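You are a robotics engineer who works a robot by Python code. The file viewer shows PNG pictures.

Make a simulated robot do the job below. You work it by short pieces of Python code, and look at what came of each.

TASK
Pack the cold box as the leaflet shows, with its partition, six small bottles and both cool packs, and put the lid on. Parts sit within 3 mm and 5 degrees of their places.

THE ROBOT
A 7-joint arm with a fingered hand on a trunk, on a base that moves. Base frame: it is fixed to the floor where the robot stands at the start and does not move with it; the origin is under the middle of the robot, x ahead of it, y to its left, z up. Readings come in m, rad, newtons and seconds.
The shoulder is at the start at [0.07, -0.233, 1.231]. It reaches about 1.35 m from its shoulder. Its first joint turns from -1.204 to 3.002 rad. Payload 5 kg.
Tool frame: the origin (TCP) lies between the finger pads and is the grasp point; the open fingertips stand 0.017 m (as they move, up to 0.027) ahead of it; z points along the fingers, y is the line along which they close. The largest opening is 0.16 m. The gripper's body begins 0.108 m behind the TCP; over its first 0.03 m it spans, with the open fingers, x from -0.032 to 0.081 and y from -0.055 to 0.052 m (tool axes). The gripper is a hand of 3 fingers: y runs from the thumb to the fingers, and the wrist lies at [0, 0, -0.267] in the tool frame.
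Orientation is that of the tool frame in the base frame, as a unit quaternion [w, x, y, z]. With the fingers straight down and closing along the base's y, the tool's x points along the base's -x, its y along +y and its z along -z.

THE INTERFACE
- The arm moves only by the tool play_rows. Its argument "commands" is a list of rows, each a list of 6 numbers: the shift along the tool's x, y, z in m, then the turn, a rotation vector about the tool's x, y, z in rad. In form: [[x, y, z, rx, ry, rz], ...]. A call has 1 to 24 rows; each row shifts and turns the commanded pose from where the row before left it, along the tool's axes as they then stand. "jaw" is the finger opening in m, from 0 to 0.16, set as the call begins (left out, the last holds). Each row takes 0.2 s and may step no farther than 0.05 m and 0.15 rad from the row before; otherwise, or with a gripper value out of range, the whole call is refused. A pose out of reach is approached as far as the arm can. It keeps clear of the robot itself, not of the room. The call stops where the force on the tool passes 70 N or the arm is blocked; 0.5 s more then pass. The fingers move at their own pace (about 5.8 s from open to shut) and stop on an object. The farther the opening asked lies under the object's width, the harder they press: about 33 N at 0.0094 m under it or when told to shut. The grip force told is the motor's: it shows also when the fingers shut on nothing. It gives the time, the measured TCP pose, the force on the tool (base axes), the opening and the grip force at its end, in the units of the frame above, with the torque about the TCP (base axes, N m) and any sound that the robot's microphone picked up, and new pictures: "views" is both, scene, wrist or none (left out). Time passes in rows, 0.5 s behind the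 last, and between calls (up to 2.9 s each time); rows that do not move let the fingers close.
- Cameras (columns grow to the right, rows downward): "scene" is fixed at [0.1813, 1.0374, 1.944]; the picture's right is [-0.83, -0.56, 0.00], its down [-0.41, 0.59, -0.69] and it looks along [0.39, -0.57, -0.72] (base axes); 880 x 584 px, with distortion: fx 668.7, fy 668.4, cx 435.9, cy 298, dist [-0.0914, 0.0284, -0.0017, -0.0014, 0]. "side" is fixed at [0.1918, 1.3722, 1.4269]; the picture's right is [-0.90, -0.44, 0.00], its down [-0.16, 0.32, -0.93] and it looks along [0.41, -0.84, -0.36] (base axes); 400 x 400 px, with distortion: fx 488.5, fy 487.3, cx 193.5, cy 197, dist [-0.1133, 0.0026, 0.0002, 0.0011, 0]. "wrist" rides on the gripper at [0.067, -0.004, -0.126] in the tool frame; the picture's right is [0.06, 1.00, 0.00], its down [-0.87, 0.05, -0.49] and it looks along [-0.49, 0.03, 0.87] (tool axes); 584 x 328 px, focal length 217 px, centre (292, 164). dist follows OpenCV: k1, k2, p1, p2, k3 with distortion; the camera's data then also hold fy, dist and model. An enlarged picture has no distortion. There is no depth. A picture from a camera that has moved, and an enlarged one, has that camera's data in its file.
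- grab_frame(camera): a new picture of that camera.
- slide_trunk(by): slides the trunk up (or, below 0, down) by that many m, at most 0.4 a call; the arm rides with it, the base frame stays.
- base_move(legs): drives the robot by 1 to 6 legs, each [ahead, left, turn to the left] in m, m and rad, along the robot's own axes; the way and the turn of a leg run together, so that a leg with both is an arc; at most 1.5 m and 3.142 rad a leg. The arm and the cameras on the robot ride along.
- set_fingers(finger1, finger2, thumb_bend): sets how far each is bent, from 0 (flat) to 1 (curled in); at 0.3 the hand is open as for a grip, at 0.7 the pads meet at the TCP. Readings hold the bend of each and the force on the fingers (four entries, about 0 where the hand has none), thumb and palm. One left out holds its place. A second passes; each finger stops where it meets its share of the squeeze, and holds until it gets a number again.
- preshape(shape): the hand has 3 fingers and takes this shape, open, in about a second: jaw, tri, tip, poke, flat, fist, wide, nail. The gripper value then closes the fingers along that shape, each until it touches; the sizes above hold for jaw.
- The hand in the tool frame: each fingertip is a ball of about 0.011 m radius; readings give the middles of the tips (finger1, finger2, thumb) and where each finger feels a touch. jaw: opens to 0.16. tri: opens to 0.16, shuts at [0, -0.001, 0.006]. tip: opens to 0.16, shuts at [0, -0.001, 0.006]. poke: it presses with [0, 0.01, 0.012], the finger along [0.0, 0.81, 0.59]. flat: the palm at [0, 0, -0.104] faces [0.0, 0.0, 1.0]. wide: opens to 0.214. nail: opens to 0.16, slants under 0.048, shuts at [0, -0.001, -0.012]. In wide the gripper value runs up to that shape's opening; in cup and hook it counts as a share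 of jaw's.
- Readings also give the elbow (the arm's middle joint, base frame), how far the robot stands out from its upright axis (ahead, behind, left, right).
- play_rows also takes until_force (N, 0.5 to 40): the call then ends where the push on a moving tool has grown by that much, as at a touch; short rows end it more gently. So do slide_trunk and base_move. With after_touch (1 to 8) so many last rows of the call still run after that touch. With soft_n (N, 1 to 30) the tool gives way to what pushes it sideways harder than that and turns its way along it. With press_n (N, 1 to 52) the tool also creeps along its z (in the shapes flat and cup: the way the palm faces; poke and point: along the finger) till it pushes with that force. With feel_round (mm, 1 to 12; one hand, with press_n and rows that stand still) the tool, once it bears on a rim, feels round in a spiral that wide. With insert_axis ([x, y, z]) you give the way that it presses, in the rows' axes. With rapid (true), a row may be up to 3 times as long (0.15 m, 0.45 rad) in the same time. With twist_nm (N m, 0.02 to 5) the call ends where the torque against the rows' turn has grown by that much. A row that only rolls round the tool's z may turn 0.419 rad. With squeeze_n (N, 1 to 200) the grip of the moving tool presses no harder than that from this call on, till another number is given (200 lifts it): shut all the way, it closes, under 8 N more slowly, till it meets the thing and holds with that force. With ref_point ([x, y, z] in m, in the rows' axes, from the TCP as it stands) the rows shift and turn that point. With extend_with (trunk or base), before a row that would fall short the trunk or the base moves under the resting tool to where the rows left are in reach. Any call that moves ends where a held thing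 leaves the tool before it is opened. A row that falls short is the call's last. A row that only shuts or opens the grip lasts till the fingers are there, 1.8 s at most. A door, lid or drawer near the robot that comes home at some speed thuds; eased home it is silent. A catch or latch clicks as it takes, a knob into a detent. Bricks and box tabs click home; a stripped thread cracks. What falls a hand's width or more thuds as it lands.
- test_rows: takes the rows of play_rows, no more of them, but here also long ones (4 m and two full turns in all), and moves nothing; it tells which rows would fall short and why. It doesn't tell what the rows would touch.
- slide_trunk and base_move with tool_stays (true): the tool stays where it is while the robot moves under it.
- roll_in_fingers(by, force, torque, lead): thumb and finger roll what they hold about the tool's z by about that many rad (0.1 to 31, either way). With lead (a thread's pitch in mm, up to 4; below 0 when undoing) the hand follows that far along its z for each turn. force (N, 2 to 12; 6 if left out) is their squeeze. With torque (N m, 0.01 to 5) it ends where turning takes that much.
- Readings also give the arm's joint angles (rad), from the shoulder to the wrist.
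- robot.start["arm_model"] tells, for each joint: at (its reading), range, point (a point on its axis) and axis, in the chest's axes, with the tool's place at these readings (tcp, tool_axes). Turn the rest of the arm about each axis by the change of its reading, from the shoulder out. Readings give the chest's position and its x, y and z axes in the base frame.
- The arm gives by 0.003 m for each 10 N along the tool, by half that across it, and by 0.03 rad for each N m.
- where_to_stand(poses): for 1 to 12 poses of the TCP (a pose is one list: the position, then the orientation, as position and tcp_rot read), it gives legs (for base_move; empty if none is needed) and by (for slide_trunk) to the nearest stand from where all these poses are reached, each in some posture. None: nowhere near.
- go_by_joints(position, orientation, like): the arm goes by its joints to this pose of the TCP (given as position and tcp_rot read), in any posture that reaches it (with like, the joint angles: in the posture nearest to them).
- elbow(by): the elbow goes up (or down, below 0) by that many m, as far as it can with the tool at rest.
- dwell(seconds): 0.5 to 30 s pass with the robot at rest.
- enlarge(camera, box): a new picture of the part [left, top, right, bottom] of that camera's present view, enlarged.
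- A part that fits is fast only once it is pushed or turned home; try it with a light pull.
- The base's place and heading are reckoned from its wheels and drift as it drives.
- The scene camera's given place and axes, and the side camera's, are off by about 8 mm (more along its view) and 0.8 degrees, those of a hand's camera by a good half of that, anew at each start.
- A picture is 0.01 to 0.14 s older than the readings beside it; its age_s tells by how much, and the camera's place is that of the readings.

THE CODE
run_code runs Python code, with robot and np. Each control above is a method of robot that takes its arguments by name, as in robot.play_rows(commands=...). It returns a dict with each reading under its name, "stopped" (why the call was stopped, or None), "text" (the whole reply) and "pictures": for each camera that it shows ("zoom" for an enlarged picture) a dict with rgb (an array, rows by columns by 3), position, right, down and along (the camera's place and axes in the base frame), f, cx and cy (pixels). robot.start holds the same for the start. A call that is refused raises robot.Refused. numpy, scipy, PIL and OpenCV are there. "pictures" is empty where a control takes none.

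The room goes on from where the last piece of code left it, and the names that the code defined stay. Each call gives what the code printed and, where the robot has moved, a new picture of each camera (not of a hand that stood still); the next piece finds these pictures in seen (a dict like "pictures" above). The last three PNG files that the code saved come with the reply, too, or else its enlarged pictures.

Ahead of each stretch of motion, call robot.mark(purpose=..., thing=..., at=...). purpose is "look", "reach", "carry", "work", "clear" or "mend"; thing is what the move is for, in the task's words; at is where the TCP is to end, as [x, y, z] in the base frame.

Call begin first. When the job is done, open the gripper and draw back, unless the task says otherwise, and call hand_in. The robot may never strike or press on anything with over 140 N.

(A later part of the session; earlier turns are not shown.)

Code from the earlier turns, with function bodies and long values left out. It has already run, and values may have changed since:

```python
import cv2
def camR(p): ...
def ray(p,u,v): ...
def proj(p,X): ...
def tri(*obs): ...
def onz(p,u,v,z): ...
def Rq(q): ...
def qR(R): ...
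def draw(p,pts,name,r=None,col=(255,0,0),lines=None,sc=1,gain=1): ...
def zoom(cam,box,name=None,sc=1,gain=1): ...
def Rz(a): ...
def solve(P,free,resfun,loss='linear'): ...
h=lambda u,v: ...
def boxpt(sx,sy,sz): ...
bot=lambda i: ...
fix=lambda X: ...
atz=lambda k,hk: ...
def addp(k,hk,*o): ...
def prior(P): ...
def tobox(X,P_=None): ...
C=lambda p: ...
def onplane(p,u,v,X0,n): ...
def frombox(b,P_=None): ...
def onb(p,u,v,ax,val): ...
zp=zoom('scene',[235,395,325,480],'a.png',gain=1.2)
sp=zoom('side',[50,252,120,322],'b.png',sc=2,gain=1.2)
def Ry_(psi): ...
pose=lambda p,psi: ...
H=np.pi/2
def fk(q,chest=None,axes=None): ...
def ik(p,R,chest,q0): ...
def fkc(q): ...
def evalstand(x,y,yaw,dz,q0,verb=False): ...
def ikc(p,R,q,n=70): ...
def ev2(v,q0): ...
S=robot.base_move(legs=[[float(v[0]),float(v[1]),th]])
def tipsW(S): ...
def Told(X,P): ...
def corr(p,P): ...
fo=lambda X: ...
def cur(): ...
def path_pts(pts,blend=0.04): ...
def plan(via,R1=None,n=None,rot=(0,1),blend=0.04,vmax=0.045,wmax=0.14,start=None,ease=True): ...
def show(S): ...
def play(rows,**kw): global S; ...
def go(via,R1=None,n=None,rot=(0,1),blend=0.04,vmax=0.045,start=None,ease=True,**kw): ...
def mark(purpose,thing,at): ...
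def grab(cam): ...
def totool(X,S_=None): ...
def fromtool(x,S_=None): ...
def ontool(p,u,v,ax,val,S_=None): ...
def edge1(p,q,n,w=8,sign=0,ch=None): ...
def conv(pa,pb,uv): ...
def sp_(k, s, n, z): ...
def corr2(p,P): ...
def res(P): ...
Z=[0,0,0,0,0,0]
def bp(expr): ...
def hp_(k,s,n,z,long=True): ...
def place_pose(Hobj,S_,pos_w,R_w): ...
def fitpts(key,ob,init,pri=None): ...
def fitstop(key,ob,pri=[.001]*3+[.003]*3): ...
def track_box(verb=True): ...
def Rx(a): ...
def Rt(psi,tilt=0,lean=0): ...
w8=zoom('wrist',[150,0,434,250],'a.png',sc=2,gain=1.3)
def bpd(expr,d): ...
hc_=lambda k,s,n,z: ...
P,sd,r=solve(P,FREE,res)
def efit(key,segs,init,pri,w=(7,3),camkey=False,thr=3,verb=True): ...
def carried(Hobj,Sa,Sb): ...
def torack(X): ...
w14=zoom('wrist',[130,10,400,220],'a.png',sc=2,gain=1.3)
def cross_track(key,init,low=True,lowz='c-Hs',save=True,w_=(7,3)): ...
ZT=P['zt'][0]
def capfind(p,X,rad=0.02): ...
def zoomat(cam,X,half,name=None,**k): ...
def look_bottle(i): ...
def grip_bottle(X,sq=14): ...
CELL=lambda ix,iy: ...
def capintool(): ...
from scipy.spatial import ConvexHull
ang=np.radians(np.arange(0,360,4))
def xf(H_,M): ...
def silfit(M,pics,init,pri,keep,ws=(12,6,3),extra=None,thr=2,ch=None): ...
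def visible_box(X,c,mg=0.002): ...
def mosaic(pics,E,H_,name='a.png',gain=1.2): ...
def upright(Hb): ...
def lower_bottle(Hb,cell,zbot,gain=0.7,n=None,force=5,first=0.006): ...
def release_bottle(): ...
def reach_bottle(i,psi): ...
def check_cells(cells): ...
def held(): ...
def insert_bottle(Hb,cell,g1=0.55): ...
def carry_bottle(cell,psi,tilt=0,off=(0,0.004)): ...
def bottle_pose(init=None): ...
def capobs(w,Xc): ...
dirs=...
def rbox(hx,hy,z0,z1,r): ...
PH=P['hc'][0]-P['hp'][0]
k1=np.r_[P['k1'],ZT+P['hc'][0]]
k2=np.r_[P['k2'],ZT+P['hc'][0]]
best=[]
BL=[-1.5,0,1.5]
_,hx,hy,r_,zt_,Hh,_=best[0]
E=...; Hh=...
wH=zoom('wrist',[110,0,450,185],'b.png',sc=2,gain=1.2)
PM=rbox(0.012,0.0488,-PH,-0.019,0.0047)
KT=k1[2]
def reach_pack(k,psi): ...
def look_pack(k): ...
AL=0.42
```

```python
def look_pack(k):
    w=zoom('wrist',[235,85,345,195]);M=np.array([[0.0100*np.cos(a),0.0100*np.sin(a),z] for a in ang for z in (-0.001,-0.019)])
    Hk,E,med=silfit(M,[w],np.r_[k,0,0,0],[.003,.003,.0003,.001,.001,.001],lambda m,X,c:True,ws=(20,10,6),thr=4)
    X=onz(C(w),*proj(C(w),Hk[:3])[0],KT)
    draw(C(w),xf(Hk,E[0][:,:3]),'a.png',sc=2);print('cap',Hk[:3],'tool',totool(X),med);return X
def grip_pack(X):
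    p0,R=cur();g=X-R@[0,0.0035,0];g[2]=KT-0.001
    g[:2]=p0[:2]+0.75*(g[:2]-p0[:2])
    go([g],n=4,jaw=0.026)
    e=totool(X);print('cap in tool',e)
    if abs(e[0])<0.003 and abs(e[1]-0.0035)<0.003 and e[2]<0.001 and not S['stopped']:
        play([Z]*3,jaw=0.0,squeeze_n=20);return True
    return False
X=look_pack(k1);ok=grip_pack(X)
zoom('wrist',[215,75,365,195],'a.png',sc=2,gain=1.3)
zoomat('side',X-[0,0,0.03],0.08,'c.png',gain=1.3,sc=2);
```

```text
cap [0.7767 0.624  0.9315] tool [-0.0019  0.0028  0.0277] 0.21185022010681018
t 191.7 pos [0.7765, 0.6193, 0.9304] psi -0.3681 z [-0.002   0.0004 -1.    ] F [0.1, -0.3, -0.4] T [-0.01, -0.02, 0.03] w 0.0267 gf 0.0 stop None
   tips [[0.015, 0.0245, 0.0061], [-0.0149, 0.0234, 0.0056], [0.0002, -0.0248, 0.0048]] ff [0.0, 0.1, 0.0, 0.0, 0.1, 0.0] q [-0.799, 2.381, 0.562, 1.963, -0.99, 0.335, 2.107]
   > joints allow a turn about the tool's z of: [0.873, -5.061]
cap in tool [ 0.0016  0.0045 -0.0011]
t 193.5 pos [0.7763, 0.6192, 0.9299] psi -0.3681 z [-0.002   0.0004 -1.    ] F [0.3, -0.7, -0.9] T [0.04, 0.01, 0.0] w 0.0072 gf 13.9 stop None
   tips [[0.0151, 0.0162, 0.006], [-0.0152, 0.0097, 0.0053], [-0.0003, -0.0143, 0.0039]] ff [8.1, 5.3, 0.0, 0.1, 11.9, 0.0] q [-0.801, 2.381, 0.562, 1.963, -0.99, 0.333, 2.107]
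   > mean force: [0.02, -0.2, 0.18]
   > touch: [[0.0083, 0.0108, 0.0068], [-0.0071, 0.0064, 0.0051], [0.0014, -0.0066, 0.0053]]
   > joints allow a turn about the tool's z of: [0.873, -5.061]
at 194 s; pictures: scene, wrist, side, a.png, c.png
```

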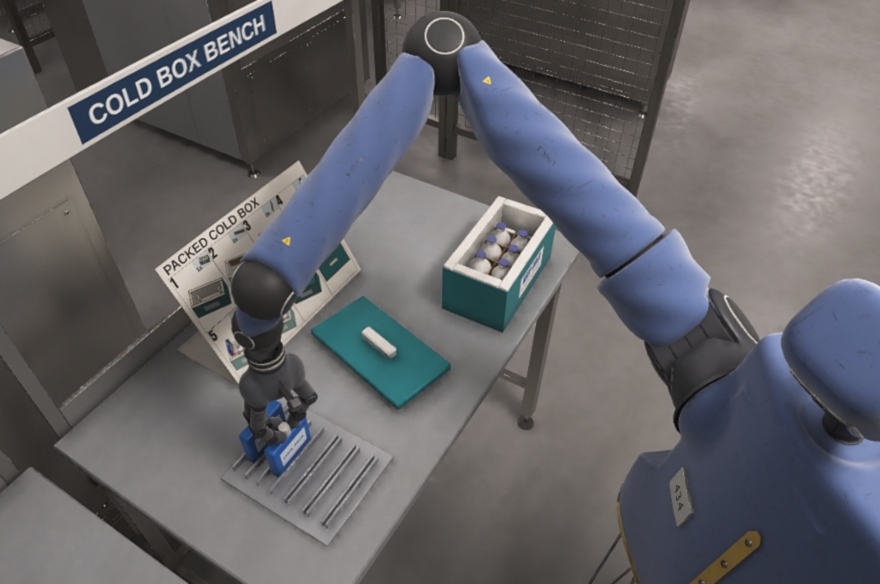

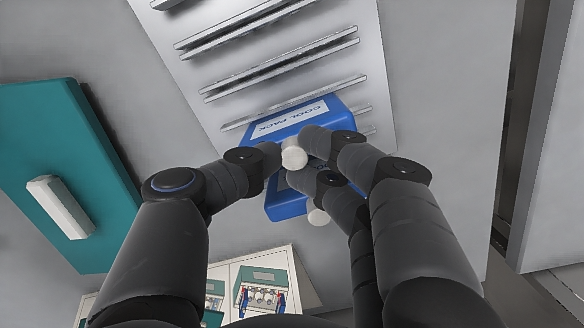

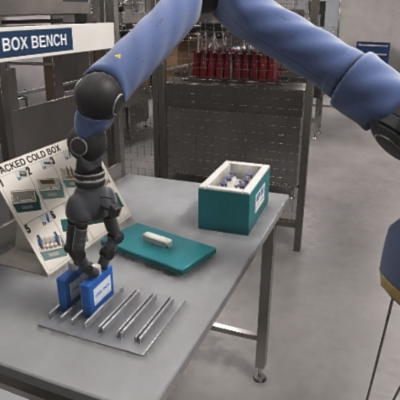

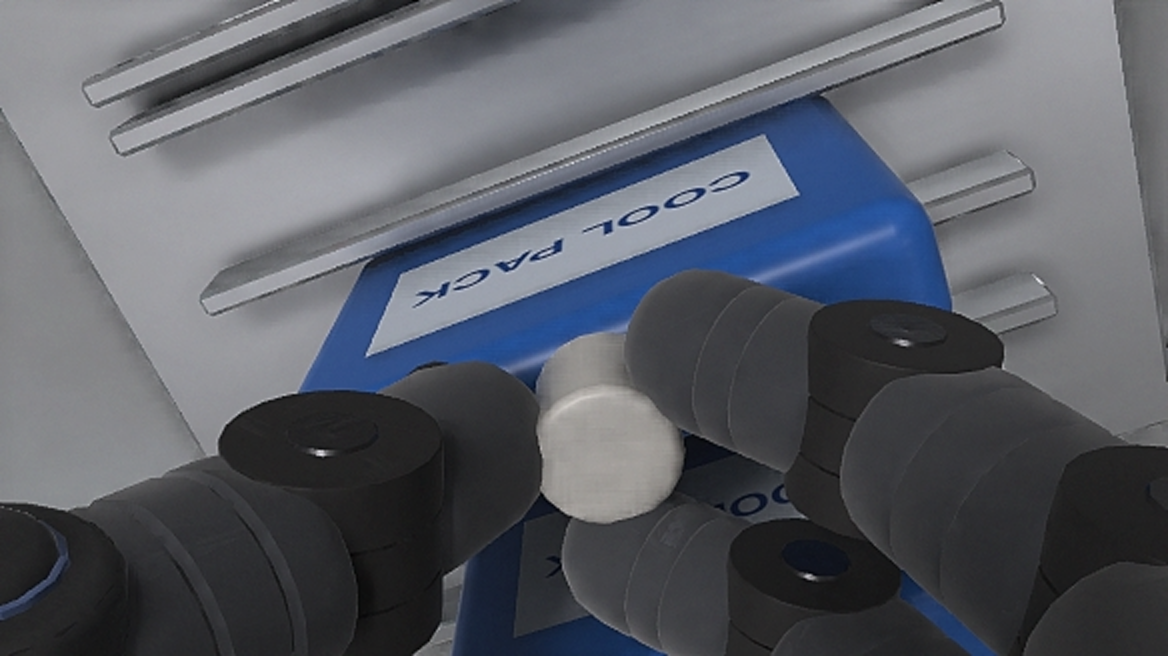

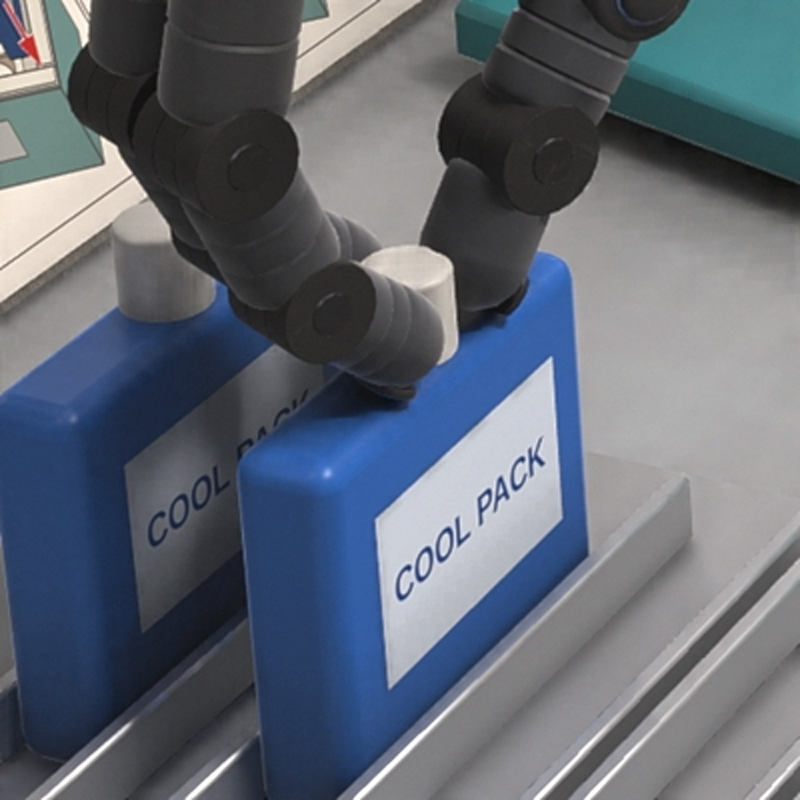

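```python
def pack_pose(init,tight=False):
    mid=xf(init,[0,0,-0.06])
    pics=[zoom('wrist',[225,70,355,200]),zoomat('scene',mid,0.075),zoomat('side',mid,0.075)]
    def keep(m,X,c):
        if not visible_box(X,c): return False
        if c['cam']=='wrist':
            t=totool(X);return (t[0]-0.067)/(t[2]+0.134)>-0.27
        return m[2]<-0.03
    Hk,E,med=silfit(PM,pics,init,[.0007]*3+([.004]*3 if tight else [.03,.03,.05]),keep,ws=(10,5) if tight else (20,10,5),ch=BL,thr=6)
    mosaic(pics,E,Hk)
    Rr=Rz(P['box'][2]+H).T@cv2.Rodrigues(Hk[3:])[0]
    print('top',tobox(Hk[:3]),'bottom',tobox(xf(Hk,[0,0,-PH])),'rot err',cv2.Rodrigues(Rr)[0][:,0],'| tool top',totool(Hk[:3]),'bot',totool(xf(Hk,[0,0,-PH])),'med',round(med,2),[len(e) for e in E])
    return Hk
def heldp():
    f=S['finger forces'];return min(f[0],f[1],f[4])>2 and 0.003<S['gripper_width']<0.012
def carry_pack(X,sy):
    Sg=S;H0=np.r_[X,0,0,0.046];p0,R0_=cur()
    R=Rt(np.arctan2(-R0_[1,0],-R0_[0,0])-0.046+P['box'][2]+H,-0.03)
    t=frombox([0,sy*0.1061,0.1347+PH+0.011])-R@totool(X)
    mark('carry','cool pack',t-[0,0,0.1])
    go([p0+[0,0,0.025]],n=3)
    if not heldp() or S['stopped']: return None
    rows=plan([np.r_[p0[:2],1.105],np.r_[t[:2],1.105],t],R,rot=(0.2,0.9),blend=[0.08,0.03],vmax=0.047)
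    tt=robot.test_rows(commands=rows[:24])['text'];print(len(rows),tt)
    if not tt.startswith('every row'): return None
    play(rows)
    Hi=carried(H0,Sg,S);Hi[3:]=[0,0,np.arctan2(*cv2.Rodrigues(Hi[3:])[0][1::-1,0])]
    return pack_pose(Hi)
Hk=carry_pack(X,-1)
```

```text
t 194.5 pos [0.7747, 0.62, 0.9564] psi -0.3681 z [ 0.  0. -1.] F [0.0, 0.2, -1.8] T [0.03, -0.02, 0.01] w 0.0065 gf 20.2 stop None
   tips [[0.0151, 0.0162, 0.006], [-0.0154, 0.0089, 0.0054], [-0.0002, -0.0147, 0.0035]] ff [11.4, 7.0, 0.0, 0.1, 16.6, 0.0] q [-0.763, 2.384, 0.565, 1.963, -1.012, 0.368, 2.103]
   > touch: [[0.0088, 0.0105, 0.0057], [-0.0081, 0.0069, 0.005], [0.0, -0.0059, 0.0055]]
   > joints allow a turn about the tool's z of: [0.873, -5.061]
22 every row is in reach
fingertips at the last pose, as now bent (base frame): [[0.685, -0.128, 1.062], [0.702, -0.102, 1.063], [0.719, -0.124, 1.064]]
t 200.3 pos [0.7052, -0.1182, 1.0667] psi 1.2399 z [-0.0318  0.0068 -0.9995] F [0.1, -0.4, -2.1] T [-0.01, 0.0, 0.02] w 0.0058 gf 20.3 stop None
   tips [[0.0152, 0.0154, 0.007], [-0.0151, 0.0092, 0.0068], [-0.0002, -0.0147, 0.0035]] ff [13.3, 7.3, 0.0, 0.0, 18.2, 0.0] q [0.614, 2.424, -1.096, 1.878, -1.122, 0.564, -0.775]
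   > touch: [[0.0093, 0.0109, 0.0069], [-0.0075, 0.0073, 0.0056], [0.0005, -0.0059, 0.0057]]
   > joints allow a turn about the tool's z of: [3.84, -2.269]
top [-0.0021 -0.1043  0.2473] bottom [-0.0021 -0.106   0.1434] rot err [-0.      0.0156  0.0284] | tool top [ 0.0017  0.005  -0.0019] bot [0.0027 0.0009 0.1018] med 0.87 [35, 70, 74]
at 200 s; pictures: scene, wrist, side, a.png
```

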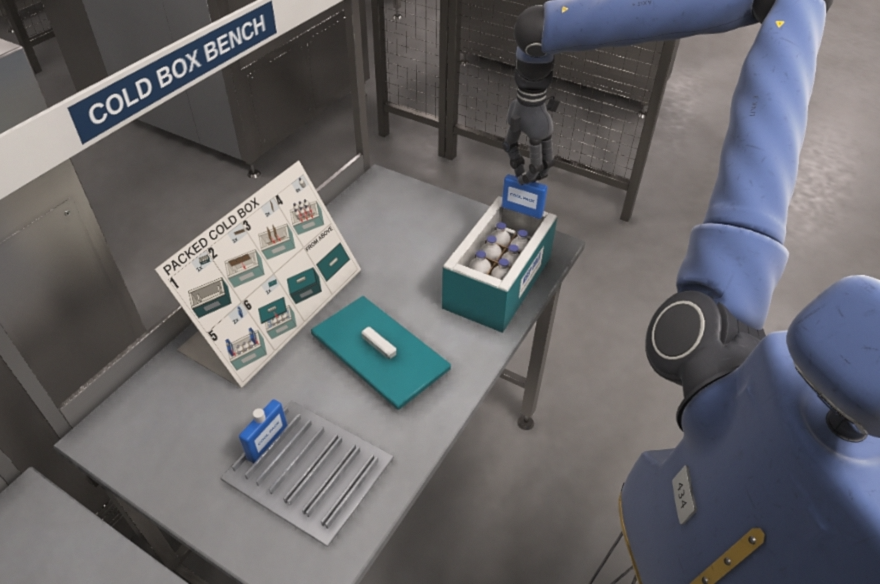

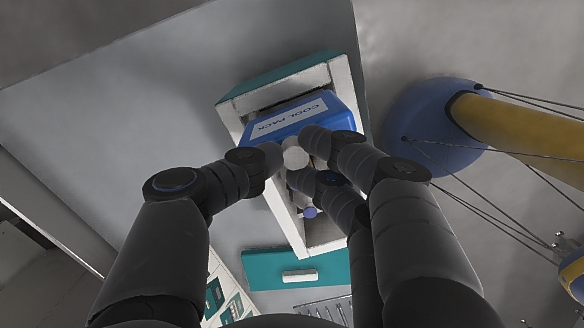

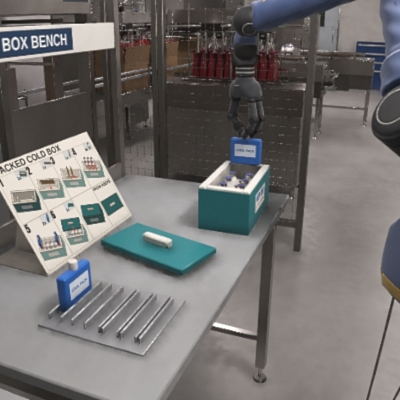

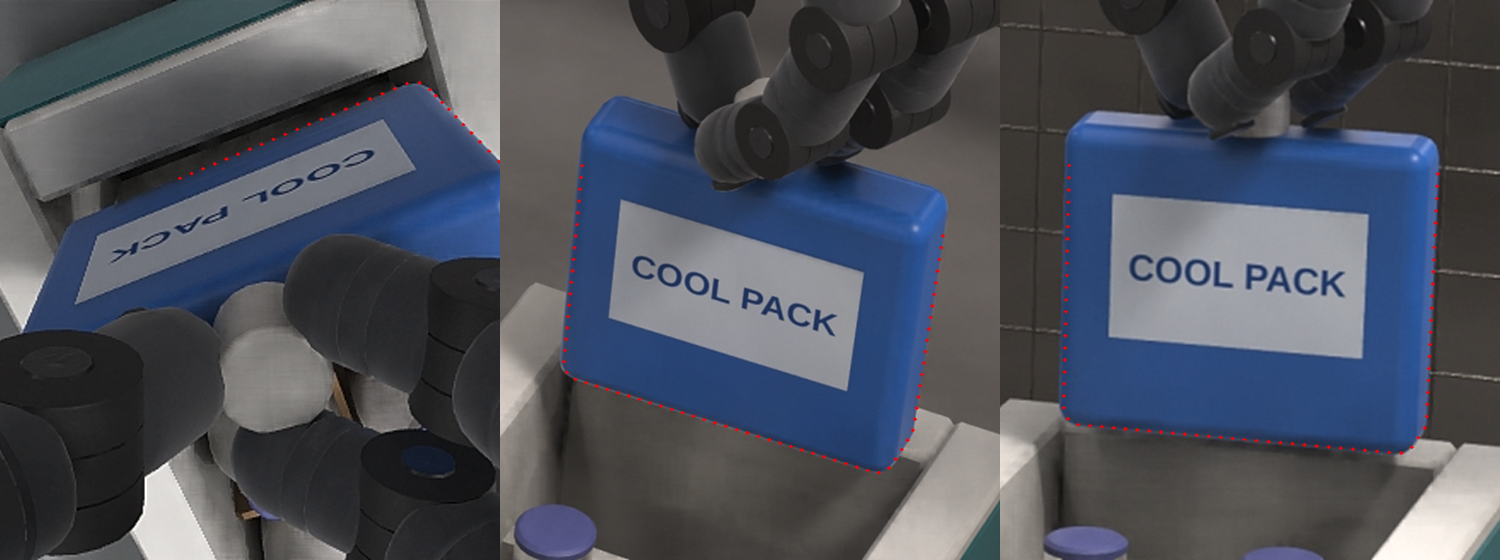

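```python
SK=S
wK=zoom('wrist',[200,40,380,160],'a.png',sc=2,gain=1.5);wK2=zoom('wrist',[270,190,360,265],'b.png',sc=2,gain=1.2)
zK=zoomat('scene',xf(Hk,[0,0,-0.06]),0.075);sK=zoomat('side',xf(Hk,[0,0,-0.06]),0.075)
def label_corners(p,Hk,sx,w=(14,5)):
    lw,lt,lb,hx=P['lab']
    q=proj(corr2(p,P),xf(Hk,[[sx*hx,lw,lt],[sx*hx,-lw,lt],[sx*hx,-lw,lb],[sx*hx,lw,lb]]))
    for ww in w:
        Ls=[]
        for i in range(4):
            a,b=q[i],q[(i+1)%4];t=(b-a)/np.linalg.norm(b-a);n=np.array([-t[1],t[0]]);n*=np.sign(n@((a+b)/2-q.mean(0)))
            pts=[e for e,m in (edge1(p,a+(b-a)*u,n,min(ww,14),1,BL) for u in np.linspace(0.15,0.85,15)) if e is not None and m>10]
            if len(pts)<5: return None
            vx,vy,x0,y0=cv2.fitLine(np.array(pts,np.float32),cv2.DIST_HUBER,0,0.01,0.01)[:,0];Ls.append(np.cross([x0,y0,1],[x0+vx*100,y0+vy*100,1]))
        q=np.array([(lambda c:c[:2]/c[2])(np.cross(Ls[i-1],Ls[i])) for i in range(4)])
    return q
P['lab']=np.array([0.0334,-0.0363,-0.0756,0.0125])
def labobs(key,p,Hk,sx):
    q=label_corners(p,Hk,sx)
    if q is None: return []
    return [(p,(lambda P,a=a,b=b:xf(P[key],[sx*P['lab'][3],a*P['lab'][0],P['lab'][b]])),*uv) for (a,b),uv in zip([(1,1),(-1,1),(-1,2),(1,2)],q)]
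oK=labobs('K',wK,Hk,-1)+labobs('K',zK,Hk,1)+labobs('K',sK,Hk,1)
for o in oK: print(o[0]['cam'],np.round(o[2:],1))
for e in ['ex,-ey,rim','-ex,-ey,rim']: print(e,proj(C(wK),bp(e)(P))*2+.5)
for e in ['ex,ey,rim','-ex,ey,rim']: print(e,proj(C(wK2),bp(e)(P))*2+.5)
print(proj(C(wK),[boxpt(a,-1,z)(P) for a in (1,-1) for z in (0,1)])*2+.5)
```

```text
wrist [397.  188.9]
wrist [179.6 275.1]
wrist [194.7 230.6]
wrist [375.6 157.1]
scene [557.8 281.6]
scene [305.6 205.9]
scene [293.2 328.6]
scene [540.4 405. ]
side [284.7 156.8]
side [101.2 142.2]
side [ 98.4 244.8]
side [280.4 260.6]
ex,-ey,rim [[321.0414 419.8895]]
-ex,-ey,rim [[799.8246 233.3085]]
ex,ey,rim [[524.3169 516.7078]]
-ex,ey,rim [[1063.8     364.9138]]
[[289.8703 254.1373]
 [175.7441 361.9011]
 [774.827   53.7777]
 [887.6451  73.5546]]
at 200 s; pictures: a.png, b.png
```

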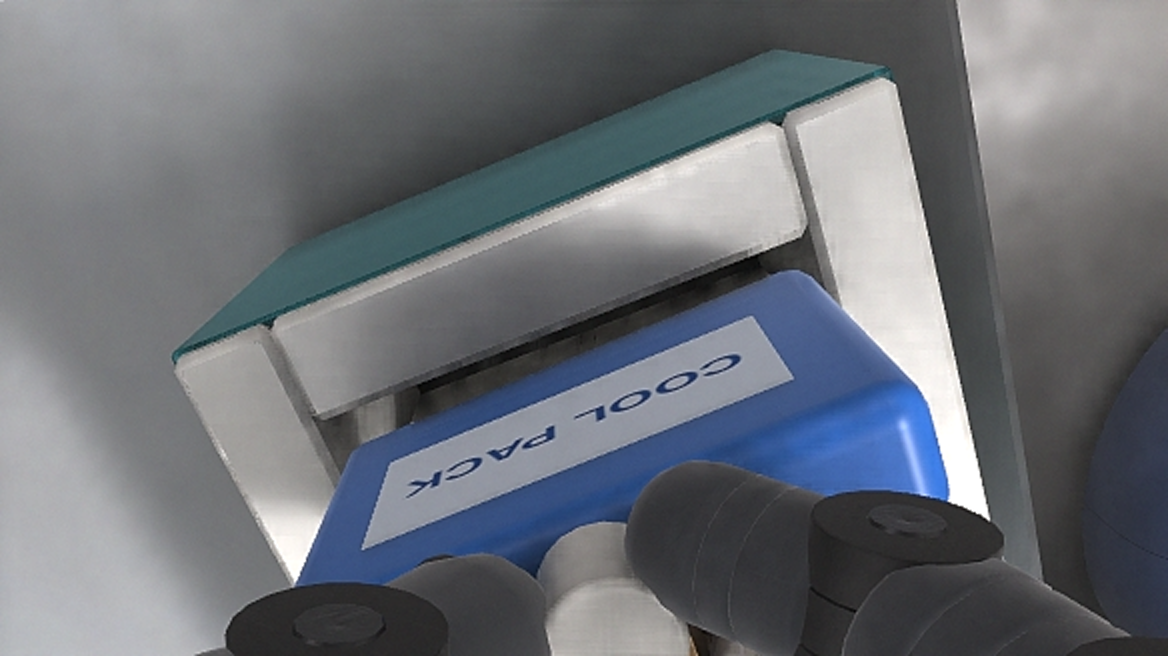

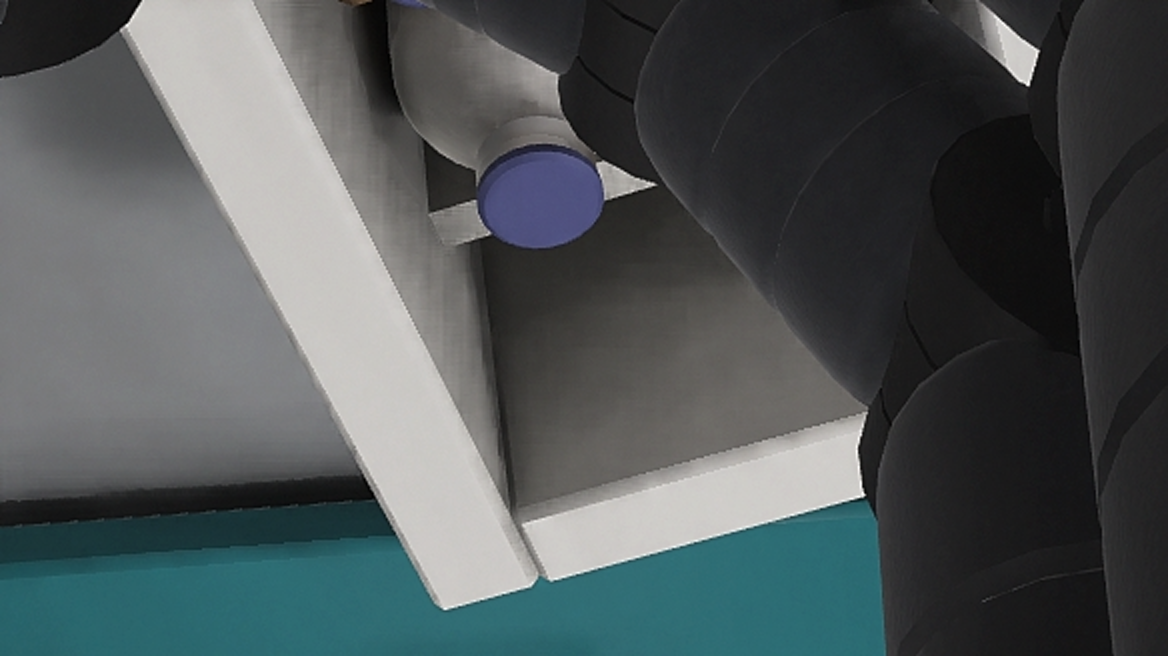

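```python
fitstop('sK',[(wK,bp('ex,-ey,rim'),*h(318,413)),(wK,bp('-ex,-ey,rim'),*h(801,227)),(wK,boxpt(1,-1,0),*h(289,250)),(wK,boxpt(1,-1,1),*h(172,357)),(wK,boxpt(-1,-1,0),*h(775,49)),(wK,boxpt(-1,-1,1),*h(890,68)),(wK2,bp('ex,ey,rim'),*h(524,524)),(wK2,bp('wx,r0,rh'),*h(429,213)),(wK2,bp('wx,r1,rh'),*h(444,248))])
P['K']=Hk.copy()
def fitpack(ob,free=('K',),verb=True):
    cs={id(o[0]):corr2(o[0],P) for o in ob}
    Q,sd,r=solve(P,list(free),lambda Q:np.r_[np.concatenate([(proj(cs[id(p)],f(Q))[0]-[u,v]) for p,f,u,v in ob]),(Q['lab'][1]+0.0363)/0.0001])
    for k in free: P[k]=Q[k]
    Hk=P['K'].copy();Rr=Rz(P['box'][2]+H).T@cv2.Rodrigues(Hk[3:])[0]
    print(P['lab'],np.round(r.fun,1));print('top',tobox(Hk[:3]),'bottom',tobox(xf(Hk,[0,0,-PH])),'rot err',cv2.Rodrigues(Rr)[0][:,0],'| tool top',totool(Hk[:3]),'bot',totool(xf(Hk,[0,0,-PH])));return Hk
Hk=fitpack(oK,('K','lab'))
cK=corr2(wK,P);print('wall edge',[tobox(onz(cK,*h(*uv),ZT+0.1329)) for uv in [(420,385),(760,255)]])
PM=rbox(0.0122,0.0497,-PH,-0.019,0.005)
for p,nm in ((zK,'a.png'),(sK,'b.png'),(wK,'c.png')):
    c=corr2(p,P);W=xf(Hk,PM);hv=ConvexHull(proj(c,W)).vertices;draw(c,None,nm,lines=[(W[hv[i-1]],W[hv[i]]) for i in range(len(hv))],sc=1 if p is zK else 2,gain=1.3)
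```

```text
sK [ 0.0001  0.0006  0.0018 -0.0008 -0.0009  0.0018] res [ 0.1  1.3 -0.2  0.7 -0.6  0.3 -0.1 -0.   0.2  0.5 -0.3 -0.2 -1.2 -2.4  0.7  0.7  1.3  0.   0.1  0.9  2.6 -0.4 -0.5  0.9]
[ 0.035  -0.0363 -0.0764  0.0115] [ 0.6 -0.4  0.2  0.1 -0.3  0.4  0.4 -0.3 -0.2 -0.1  0.3 -0.1  0.1  0.  -0.3 -0.3 -0.2 -0.  -0.2  0.3 -0.1  0.4 -0.3  0.1  0. ]
top [-0.0012 -0.1051  0.2462] bottom [-0.0012 -0.106   0.1423] rot err [0.0005 0.0084 0.0264] | tool top [ 0.0019  0.0038 -0.0008] bot [0.0023 0.0001 0.103 ]
wall edge [array([ 0.0303, -0.1193,  0.1329]), array([-0.0436, -0.119 ,  0.1329])]
at 200 s; pictures: a.png, b.png, c.png
```

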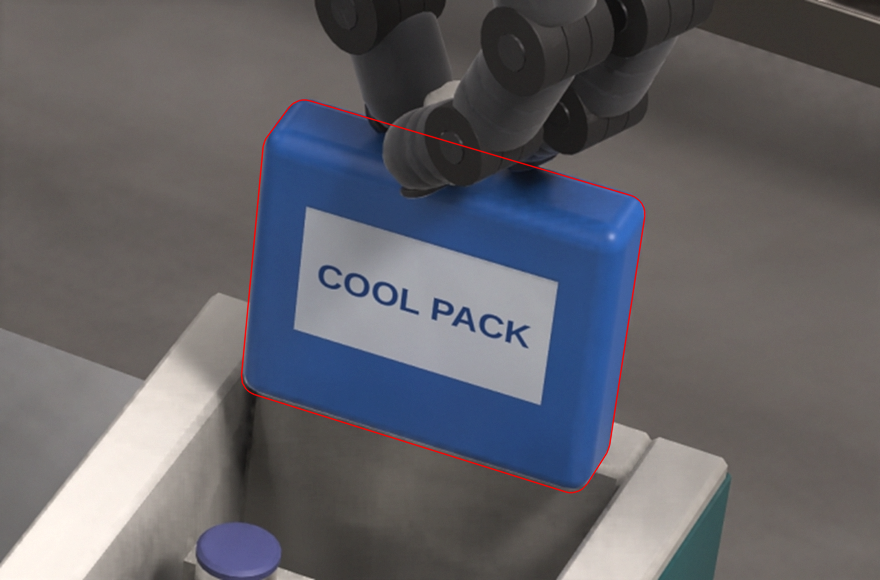

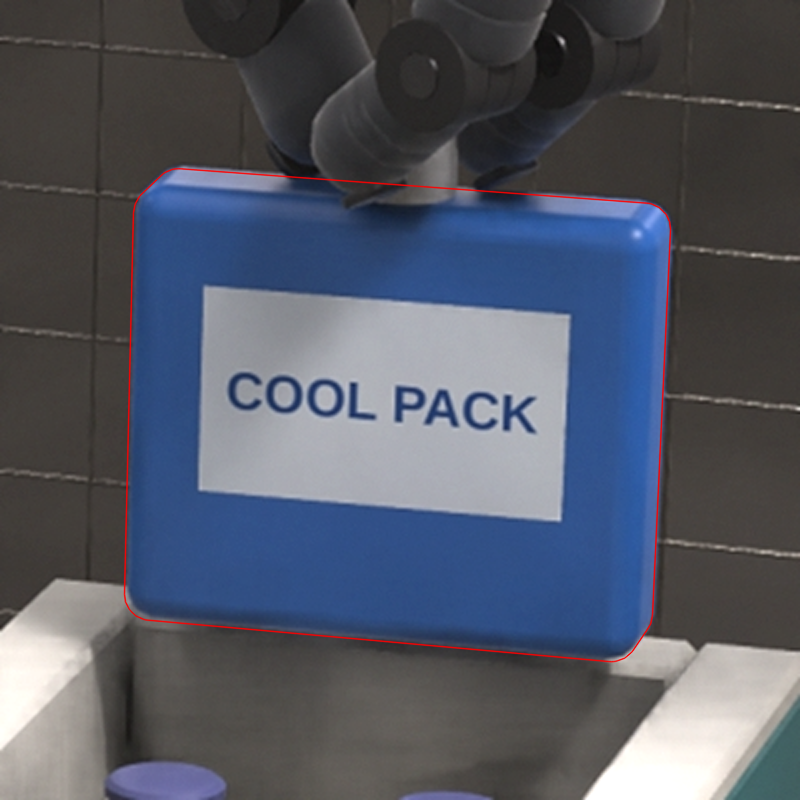

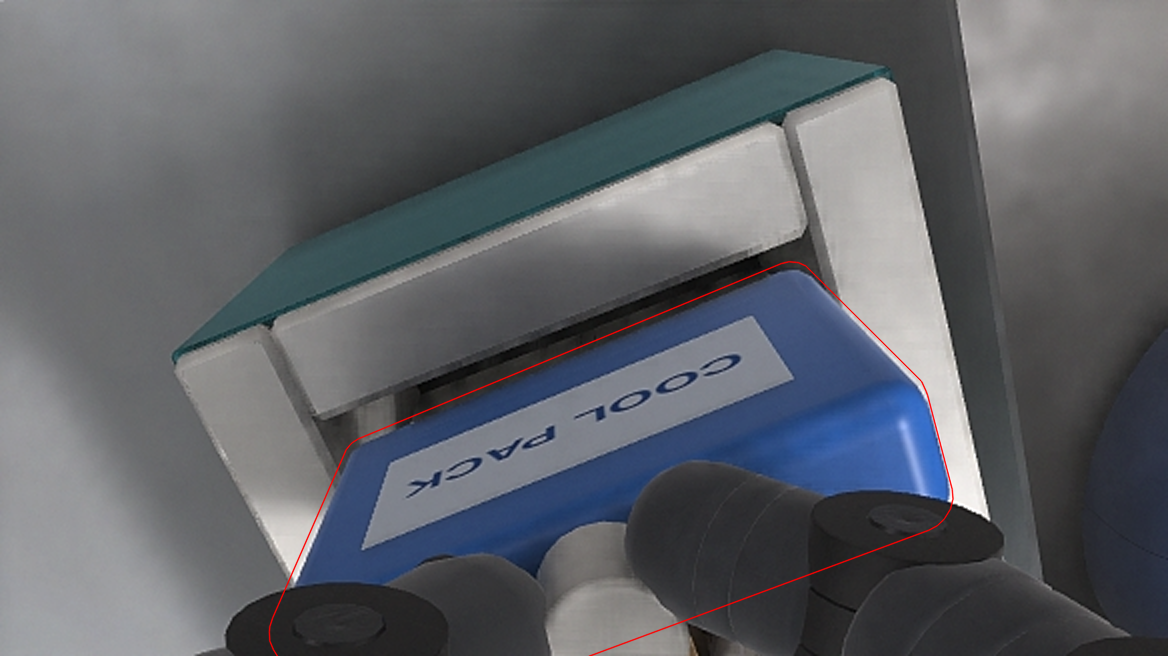

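```python
RB=Rz(P['box'][2]);p0,R0_=cur();dR=Rz(-0.027);d=RB@[0.0007,-0.0004,0];p1=Hk[:3]+d+dR@(p0-Hk[:3])
go([p1-[0,0,0.006],p1-[0,0,0.047]],dR@R0_,n=10,rot=(0,0.25),blend=0.003,ease=False,until_force=5)
def pack_look(Hi,wbox=[190,35,400,175]):
    P['K']=Hi.copy();m=xf(Hi,[0,0,-0.05])
    w=zoom('wrist',wbox,'a.png',sc=2,gain=1.5);z=zoomat('scene',m,0.075,'b.png',gain=1.3);s=zoomat('side',m,0.075,'c.png',sc=2,gain=1.3)
    print('carried: top',tobox(Hi[:3]),'bottom',tobox(xf(Hi,[0,0,-PH])));return w,z,s
Hi=carried(Hk,SK,S);SK2=S
w,z,s=pack_look(Hi)
ob=labobs('K',w,Hi,-1)+labobs('K',z,Hi,1)+labobs('K',s,Hi,1);print([o[0]['cam'] for o in ob[::4]])
Hk2=fitpack(ob)
```

```text
t 203.3 pos [0.7067, -0.1199, 1.0216] psi 1.2182 z [-0.0324  0.0115 -0.9994] F [-0.5, 0.1, -1.8] T [0.01, 0.0, 0.01] w 0.0058 gf 19.6 stop None
   tips [[0.0148, 0.016, 0.0067], [-0.0151, 0.0092, 0.0068], [-0.0002, -0.0147, 0.0035]] ff [14.5, 7.2, 0.0, 0.0, 18.7, 0.1] q [0.642, 2.379, -1.157, 1.892, -1.082, 0.503, -0.733]
   > touch: [[0.0094, 0.0102, 0.0064], [-0.0068, 0.0067, 0.0063], [0.0009, -0.0067, 0.0046]]
   > joints allow a turn about the tool's z of: [3.84, -2.443]
carried: top [ 0.0002 -0.1068  0.2011] bottom [ 0.0001 -0.1073  0.0972]
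['scene', 'side']
[ 0.035  -0.0363 -0.0764  0.0115] [ 0.2  0.1  0.1  0.1  0.2  0.   0.   0.  -0.2 -0.  -0.3 -0.2 -0.1  0.1 -0.1  0.   0. ]
top [-0.0004 -0.106   0.1997] bottom [-0.0011 -0.1075  0.0958] rot err [0.007  0.0142 0.0127] | tool top [0.0014 0.0046 0.0006] bot [0.0031 0.0011 0.1044]
at 203 s; pictures: scene, wrist, side, a.png, b.png, c.png
```

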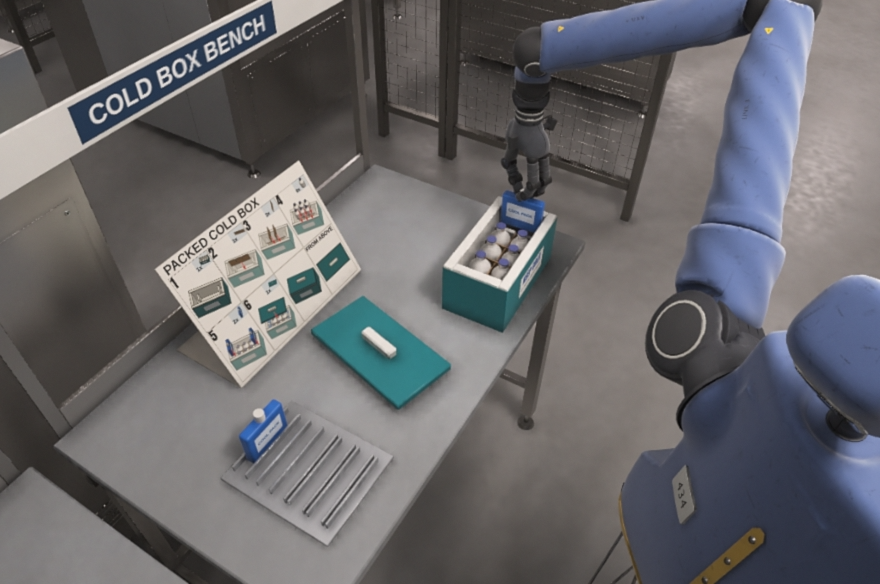

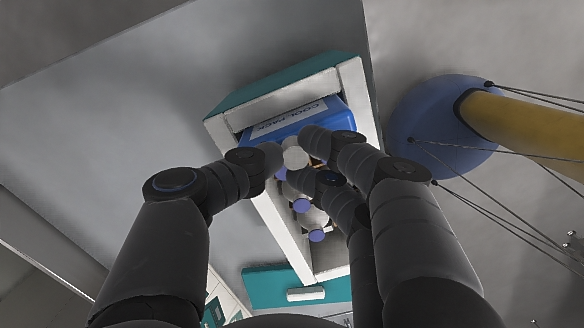

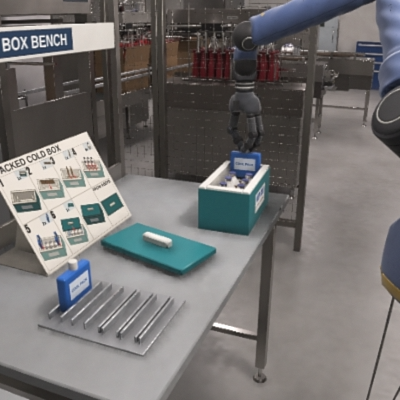

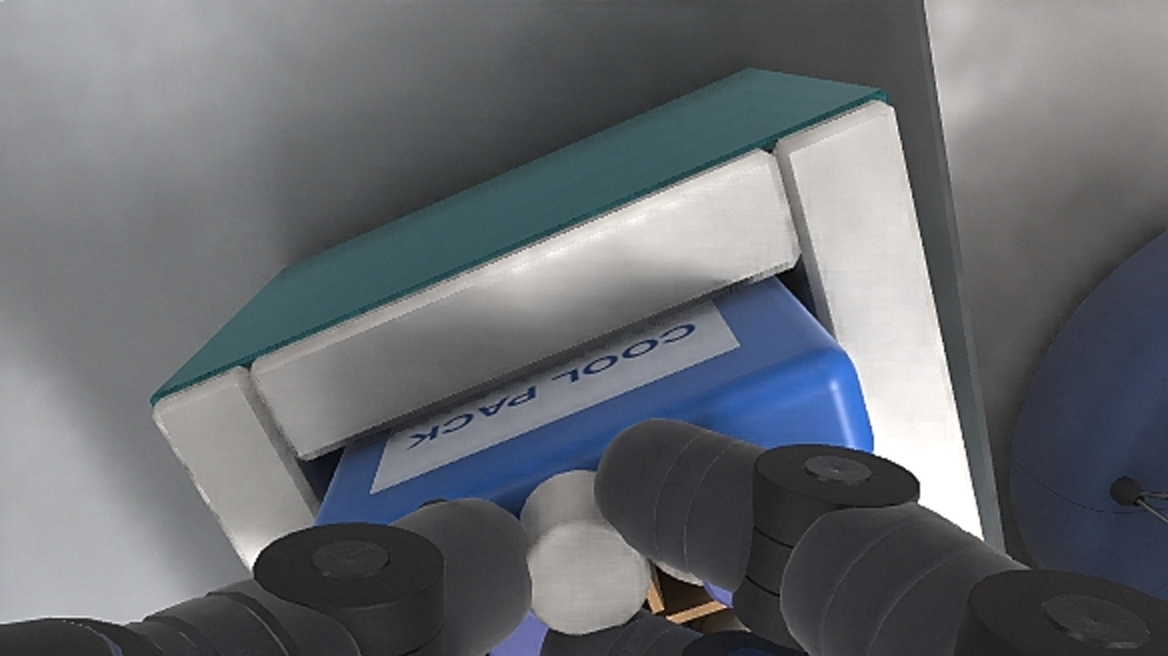

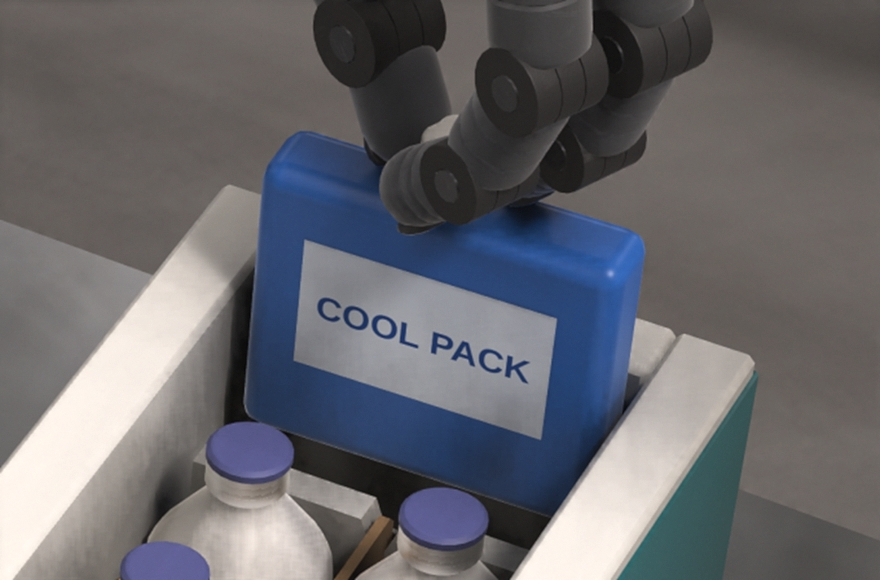

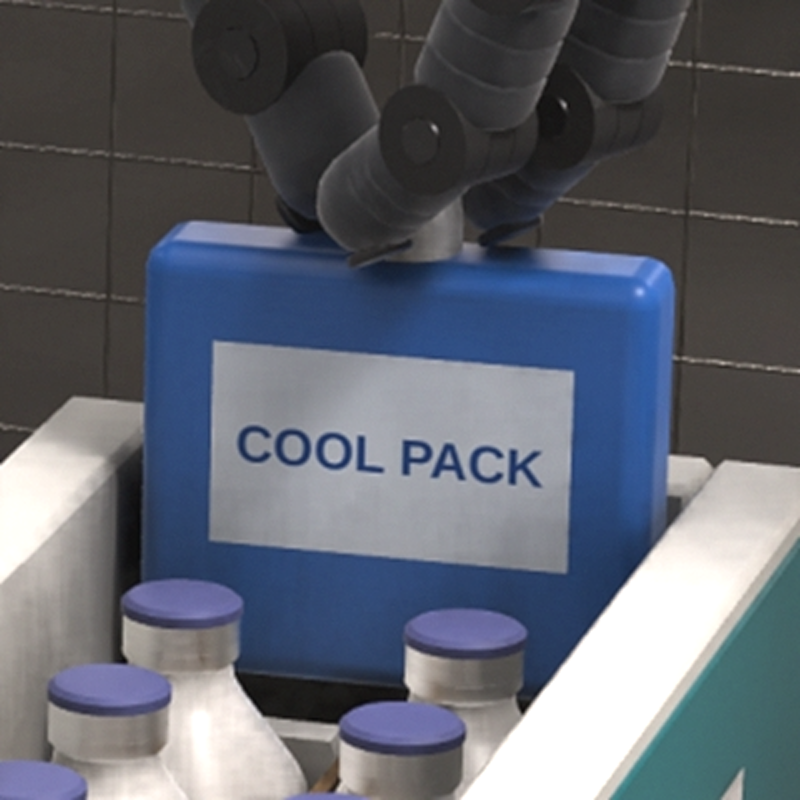

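```python
p0,_=cur();d=RB@[0.0003,0.0008,0];dz=tobox(p0)[2]-0.149
go([p0+d-[0,0,0.004],p0+d-[0,0,dz]],n=11,blend=0.002,ease=False,until_force=4)
Hi=carried(Hk2,SK2,S);SK3=S
w,z,s=pack_look(Hi,[170,50,410,190]);print(tobox(S['position']))
```

```text
t 205.9 pos [0.7072, -0.1191, 0.9706] psi 1.2182 z [-0.0324  0.0115 -0.9994] F [0.1, -0.1, -2.4] T [0.01, 0.0, 0.02] w 0.0054 gf 19.8 stop None
   tips [[0.0148, 0.016, 0.0067], [-0.0151, 0.0092, 0.0068], [-0.0002, -0.0147, 0.0035]] ff [14.6, 7.1, 0.1, 0.1, 17.8, 0.0] q [0.665, 2.33, -1.227, 1.904, -1.031, 0.436, -0.709]
   > touch: [[0.0082, 0.0107, 0.0055], [-0.007, 0.007, 0.0062], [0.0008, -0.0056, 0.0045]]
   > joints allow a turn about the tool's z of: [3.84, -2.443]
carried: top [ 0.0001 -0.1052  0.1487] bottom [-0.0006 -0.1067  0.0448]
[ 0.0049 -0.1059  0.1491]
at 206 s; pictures: scene, wrist, side, a.png, b.png, c.png
```

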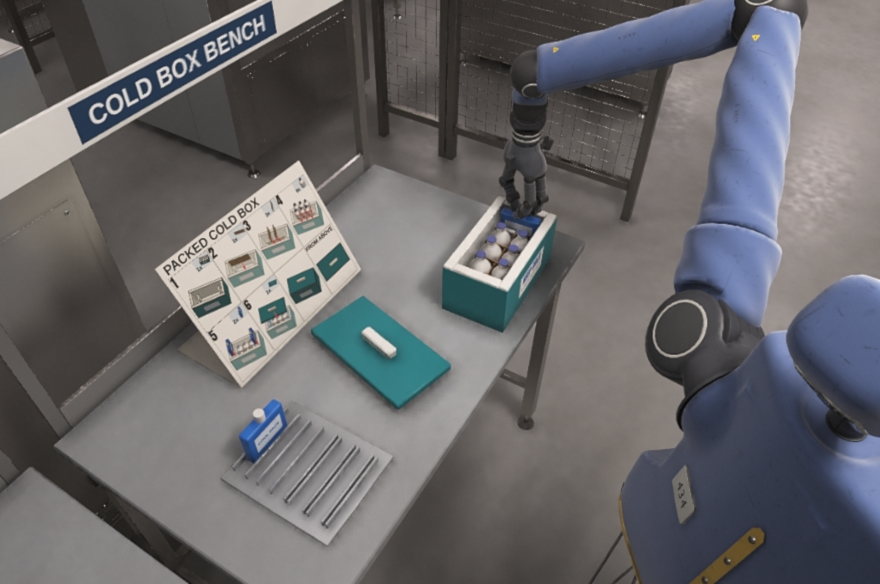

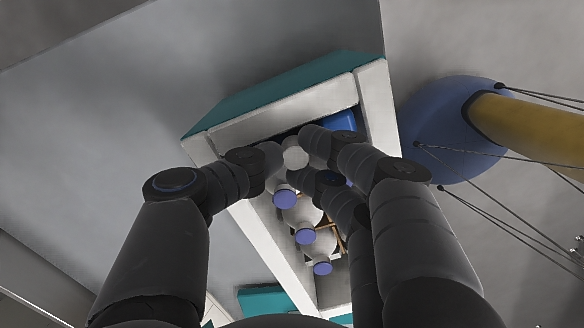

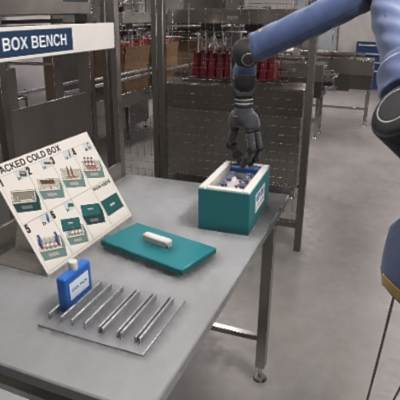

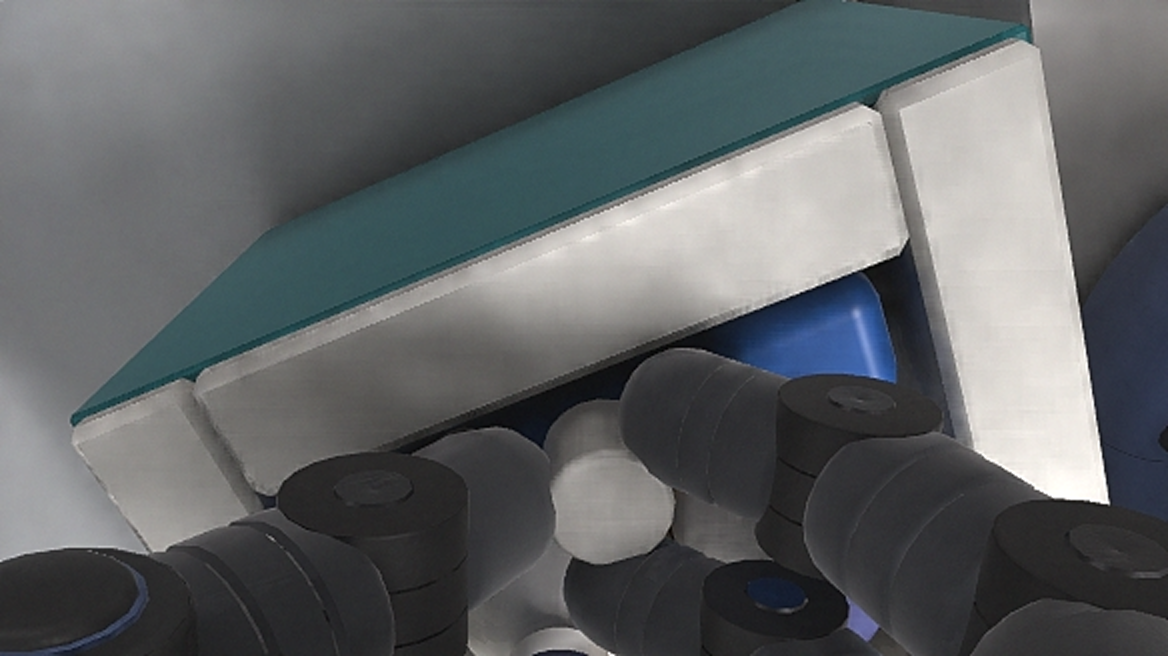

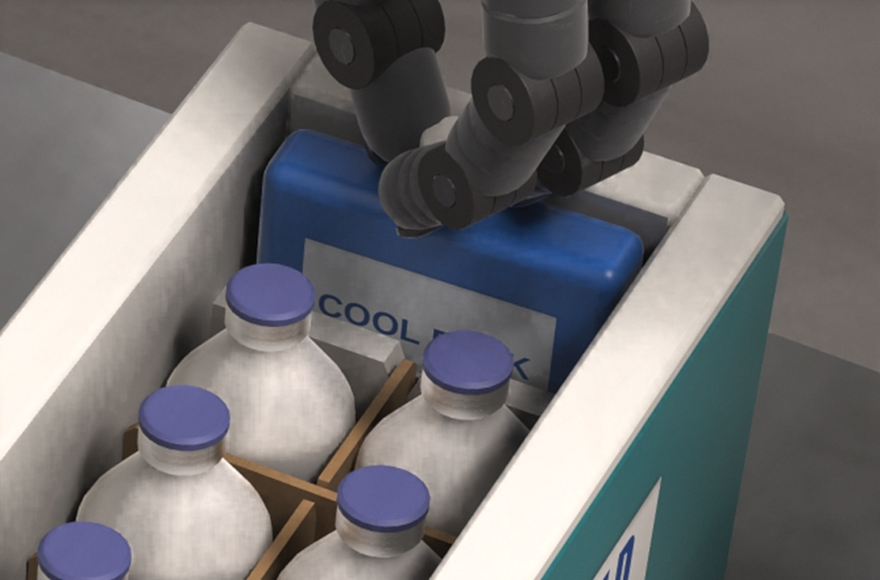

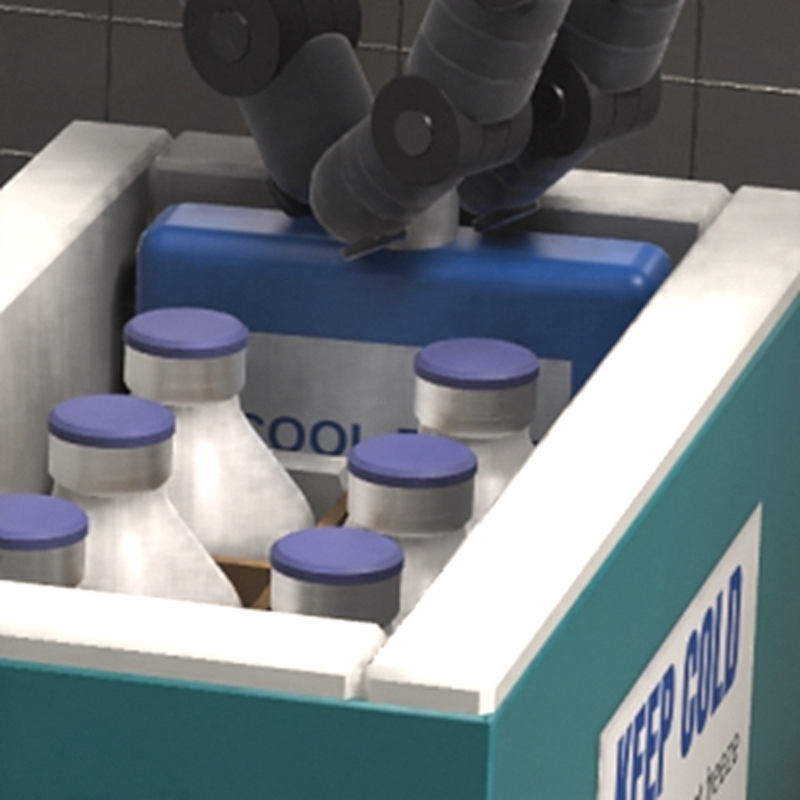

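```python
def release_pack(sy):
    p0,R=cur();t=p0+[0,0,0.025]+RB@[0,-sy*0.004,0];mark('clear','cool pack',t)
    play([Z,Z]+plan([t],n=2),jaw=0.018)
def check_pack(sy):
    X=frombox([0,sy*0.1059,0.124]);M=np.array([[0.0100*np.cos(a),0.0100*np.sin(a),z] for a in ang for z in (-0.001,-0.019)])
    w=zoom('wrist',[170,50,410,190],'a.png',sc=2,gain=1.5);z=zoomat('scene',X,0.07);s=zoomat('side',X,0.06)
    ring=X+np.c_[0.01*np.cos(ang[::6]),0.01*np.sin(ang[::6]),0*ang[::6]]
    draw(C(z),ring,'b.png',gain=1.4);draw(C(s),ring,'c.png',sc=2,gain=1.3);return w,z,s
release_pack(-1);w,z,s=check_pack(-1);track_box()
```

```text
t 207.8 pos [0.7069, -0.1181, 0.994] psi 1.2198 z [-0.0324  0.0115 -0.9994] F [0.2, 1.4, 0.3] T [0.01, 0.0, 0.01] w 0.0175 gf 0.1 stop None
   tips [[0.0146, 0.0201, 0.0068], [-0.0148, 0.0192, 0.0052], [0.0006, -0.0222, 0.005]] ff [0.0, 0.0, 0.0, 0.0, 0.0, 0.1] q [0.665, 2.347, -1.19, 1.901, -1.068, 0.461, -0.719]
   > joints allow a turn about the tool's z of: [3.665, -2.443]
box [ 0.693  -0.014   0.0857] moved [0.0011 0.0002 0.0007] n 13 rms 0.38
at 208 s; pictures: scene, wrist, side, a.png, b.png, c.png
```

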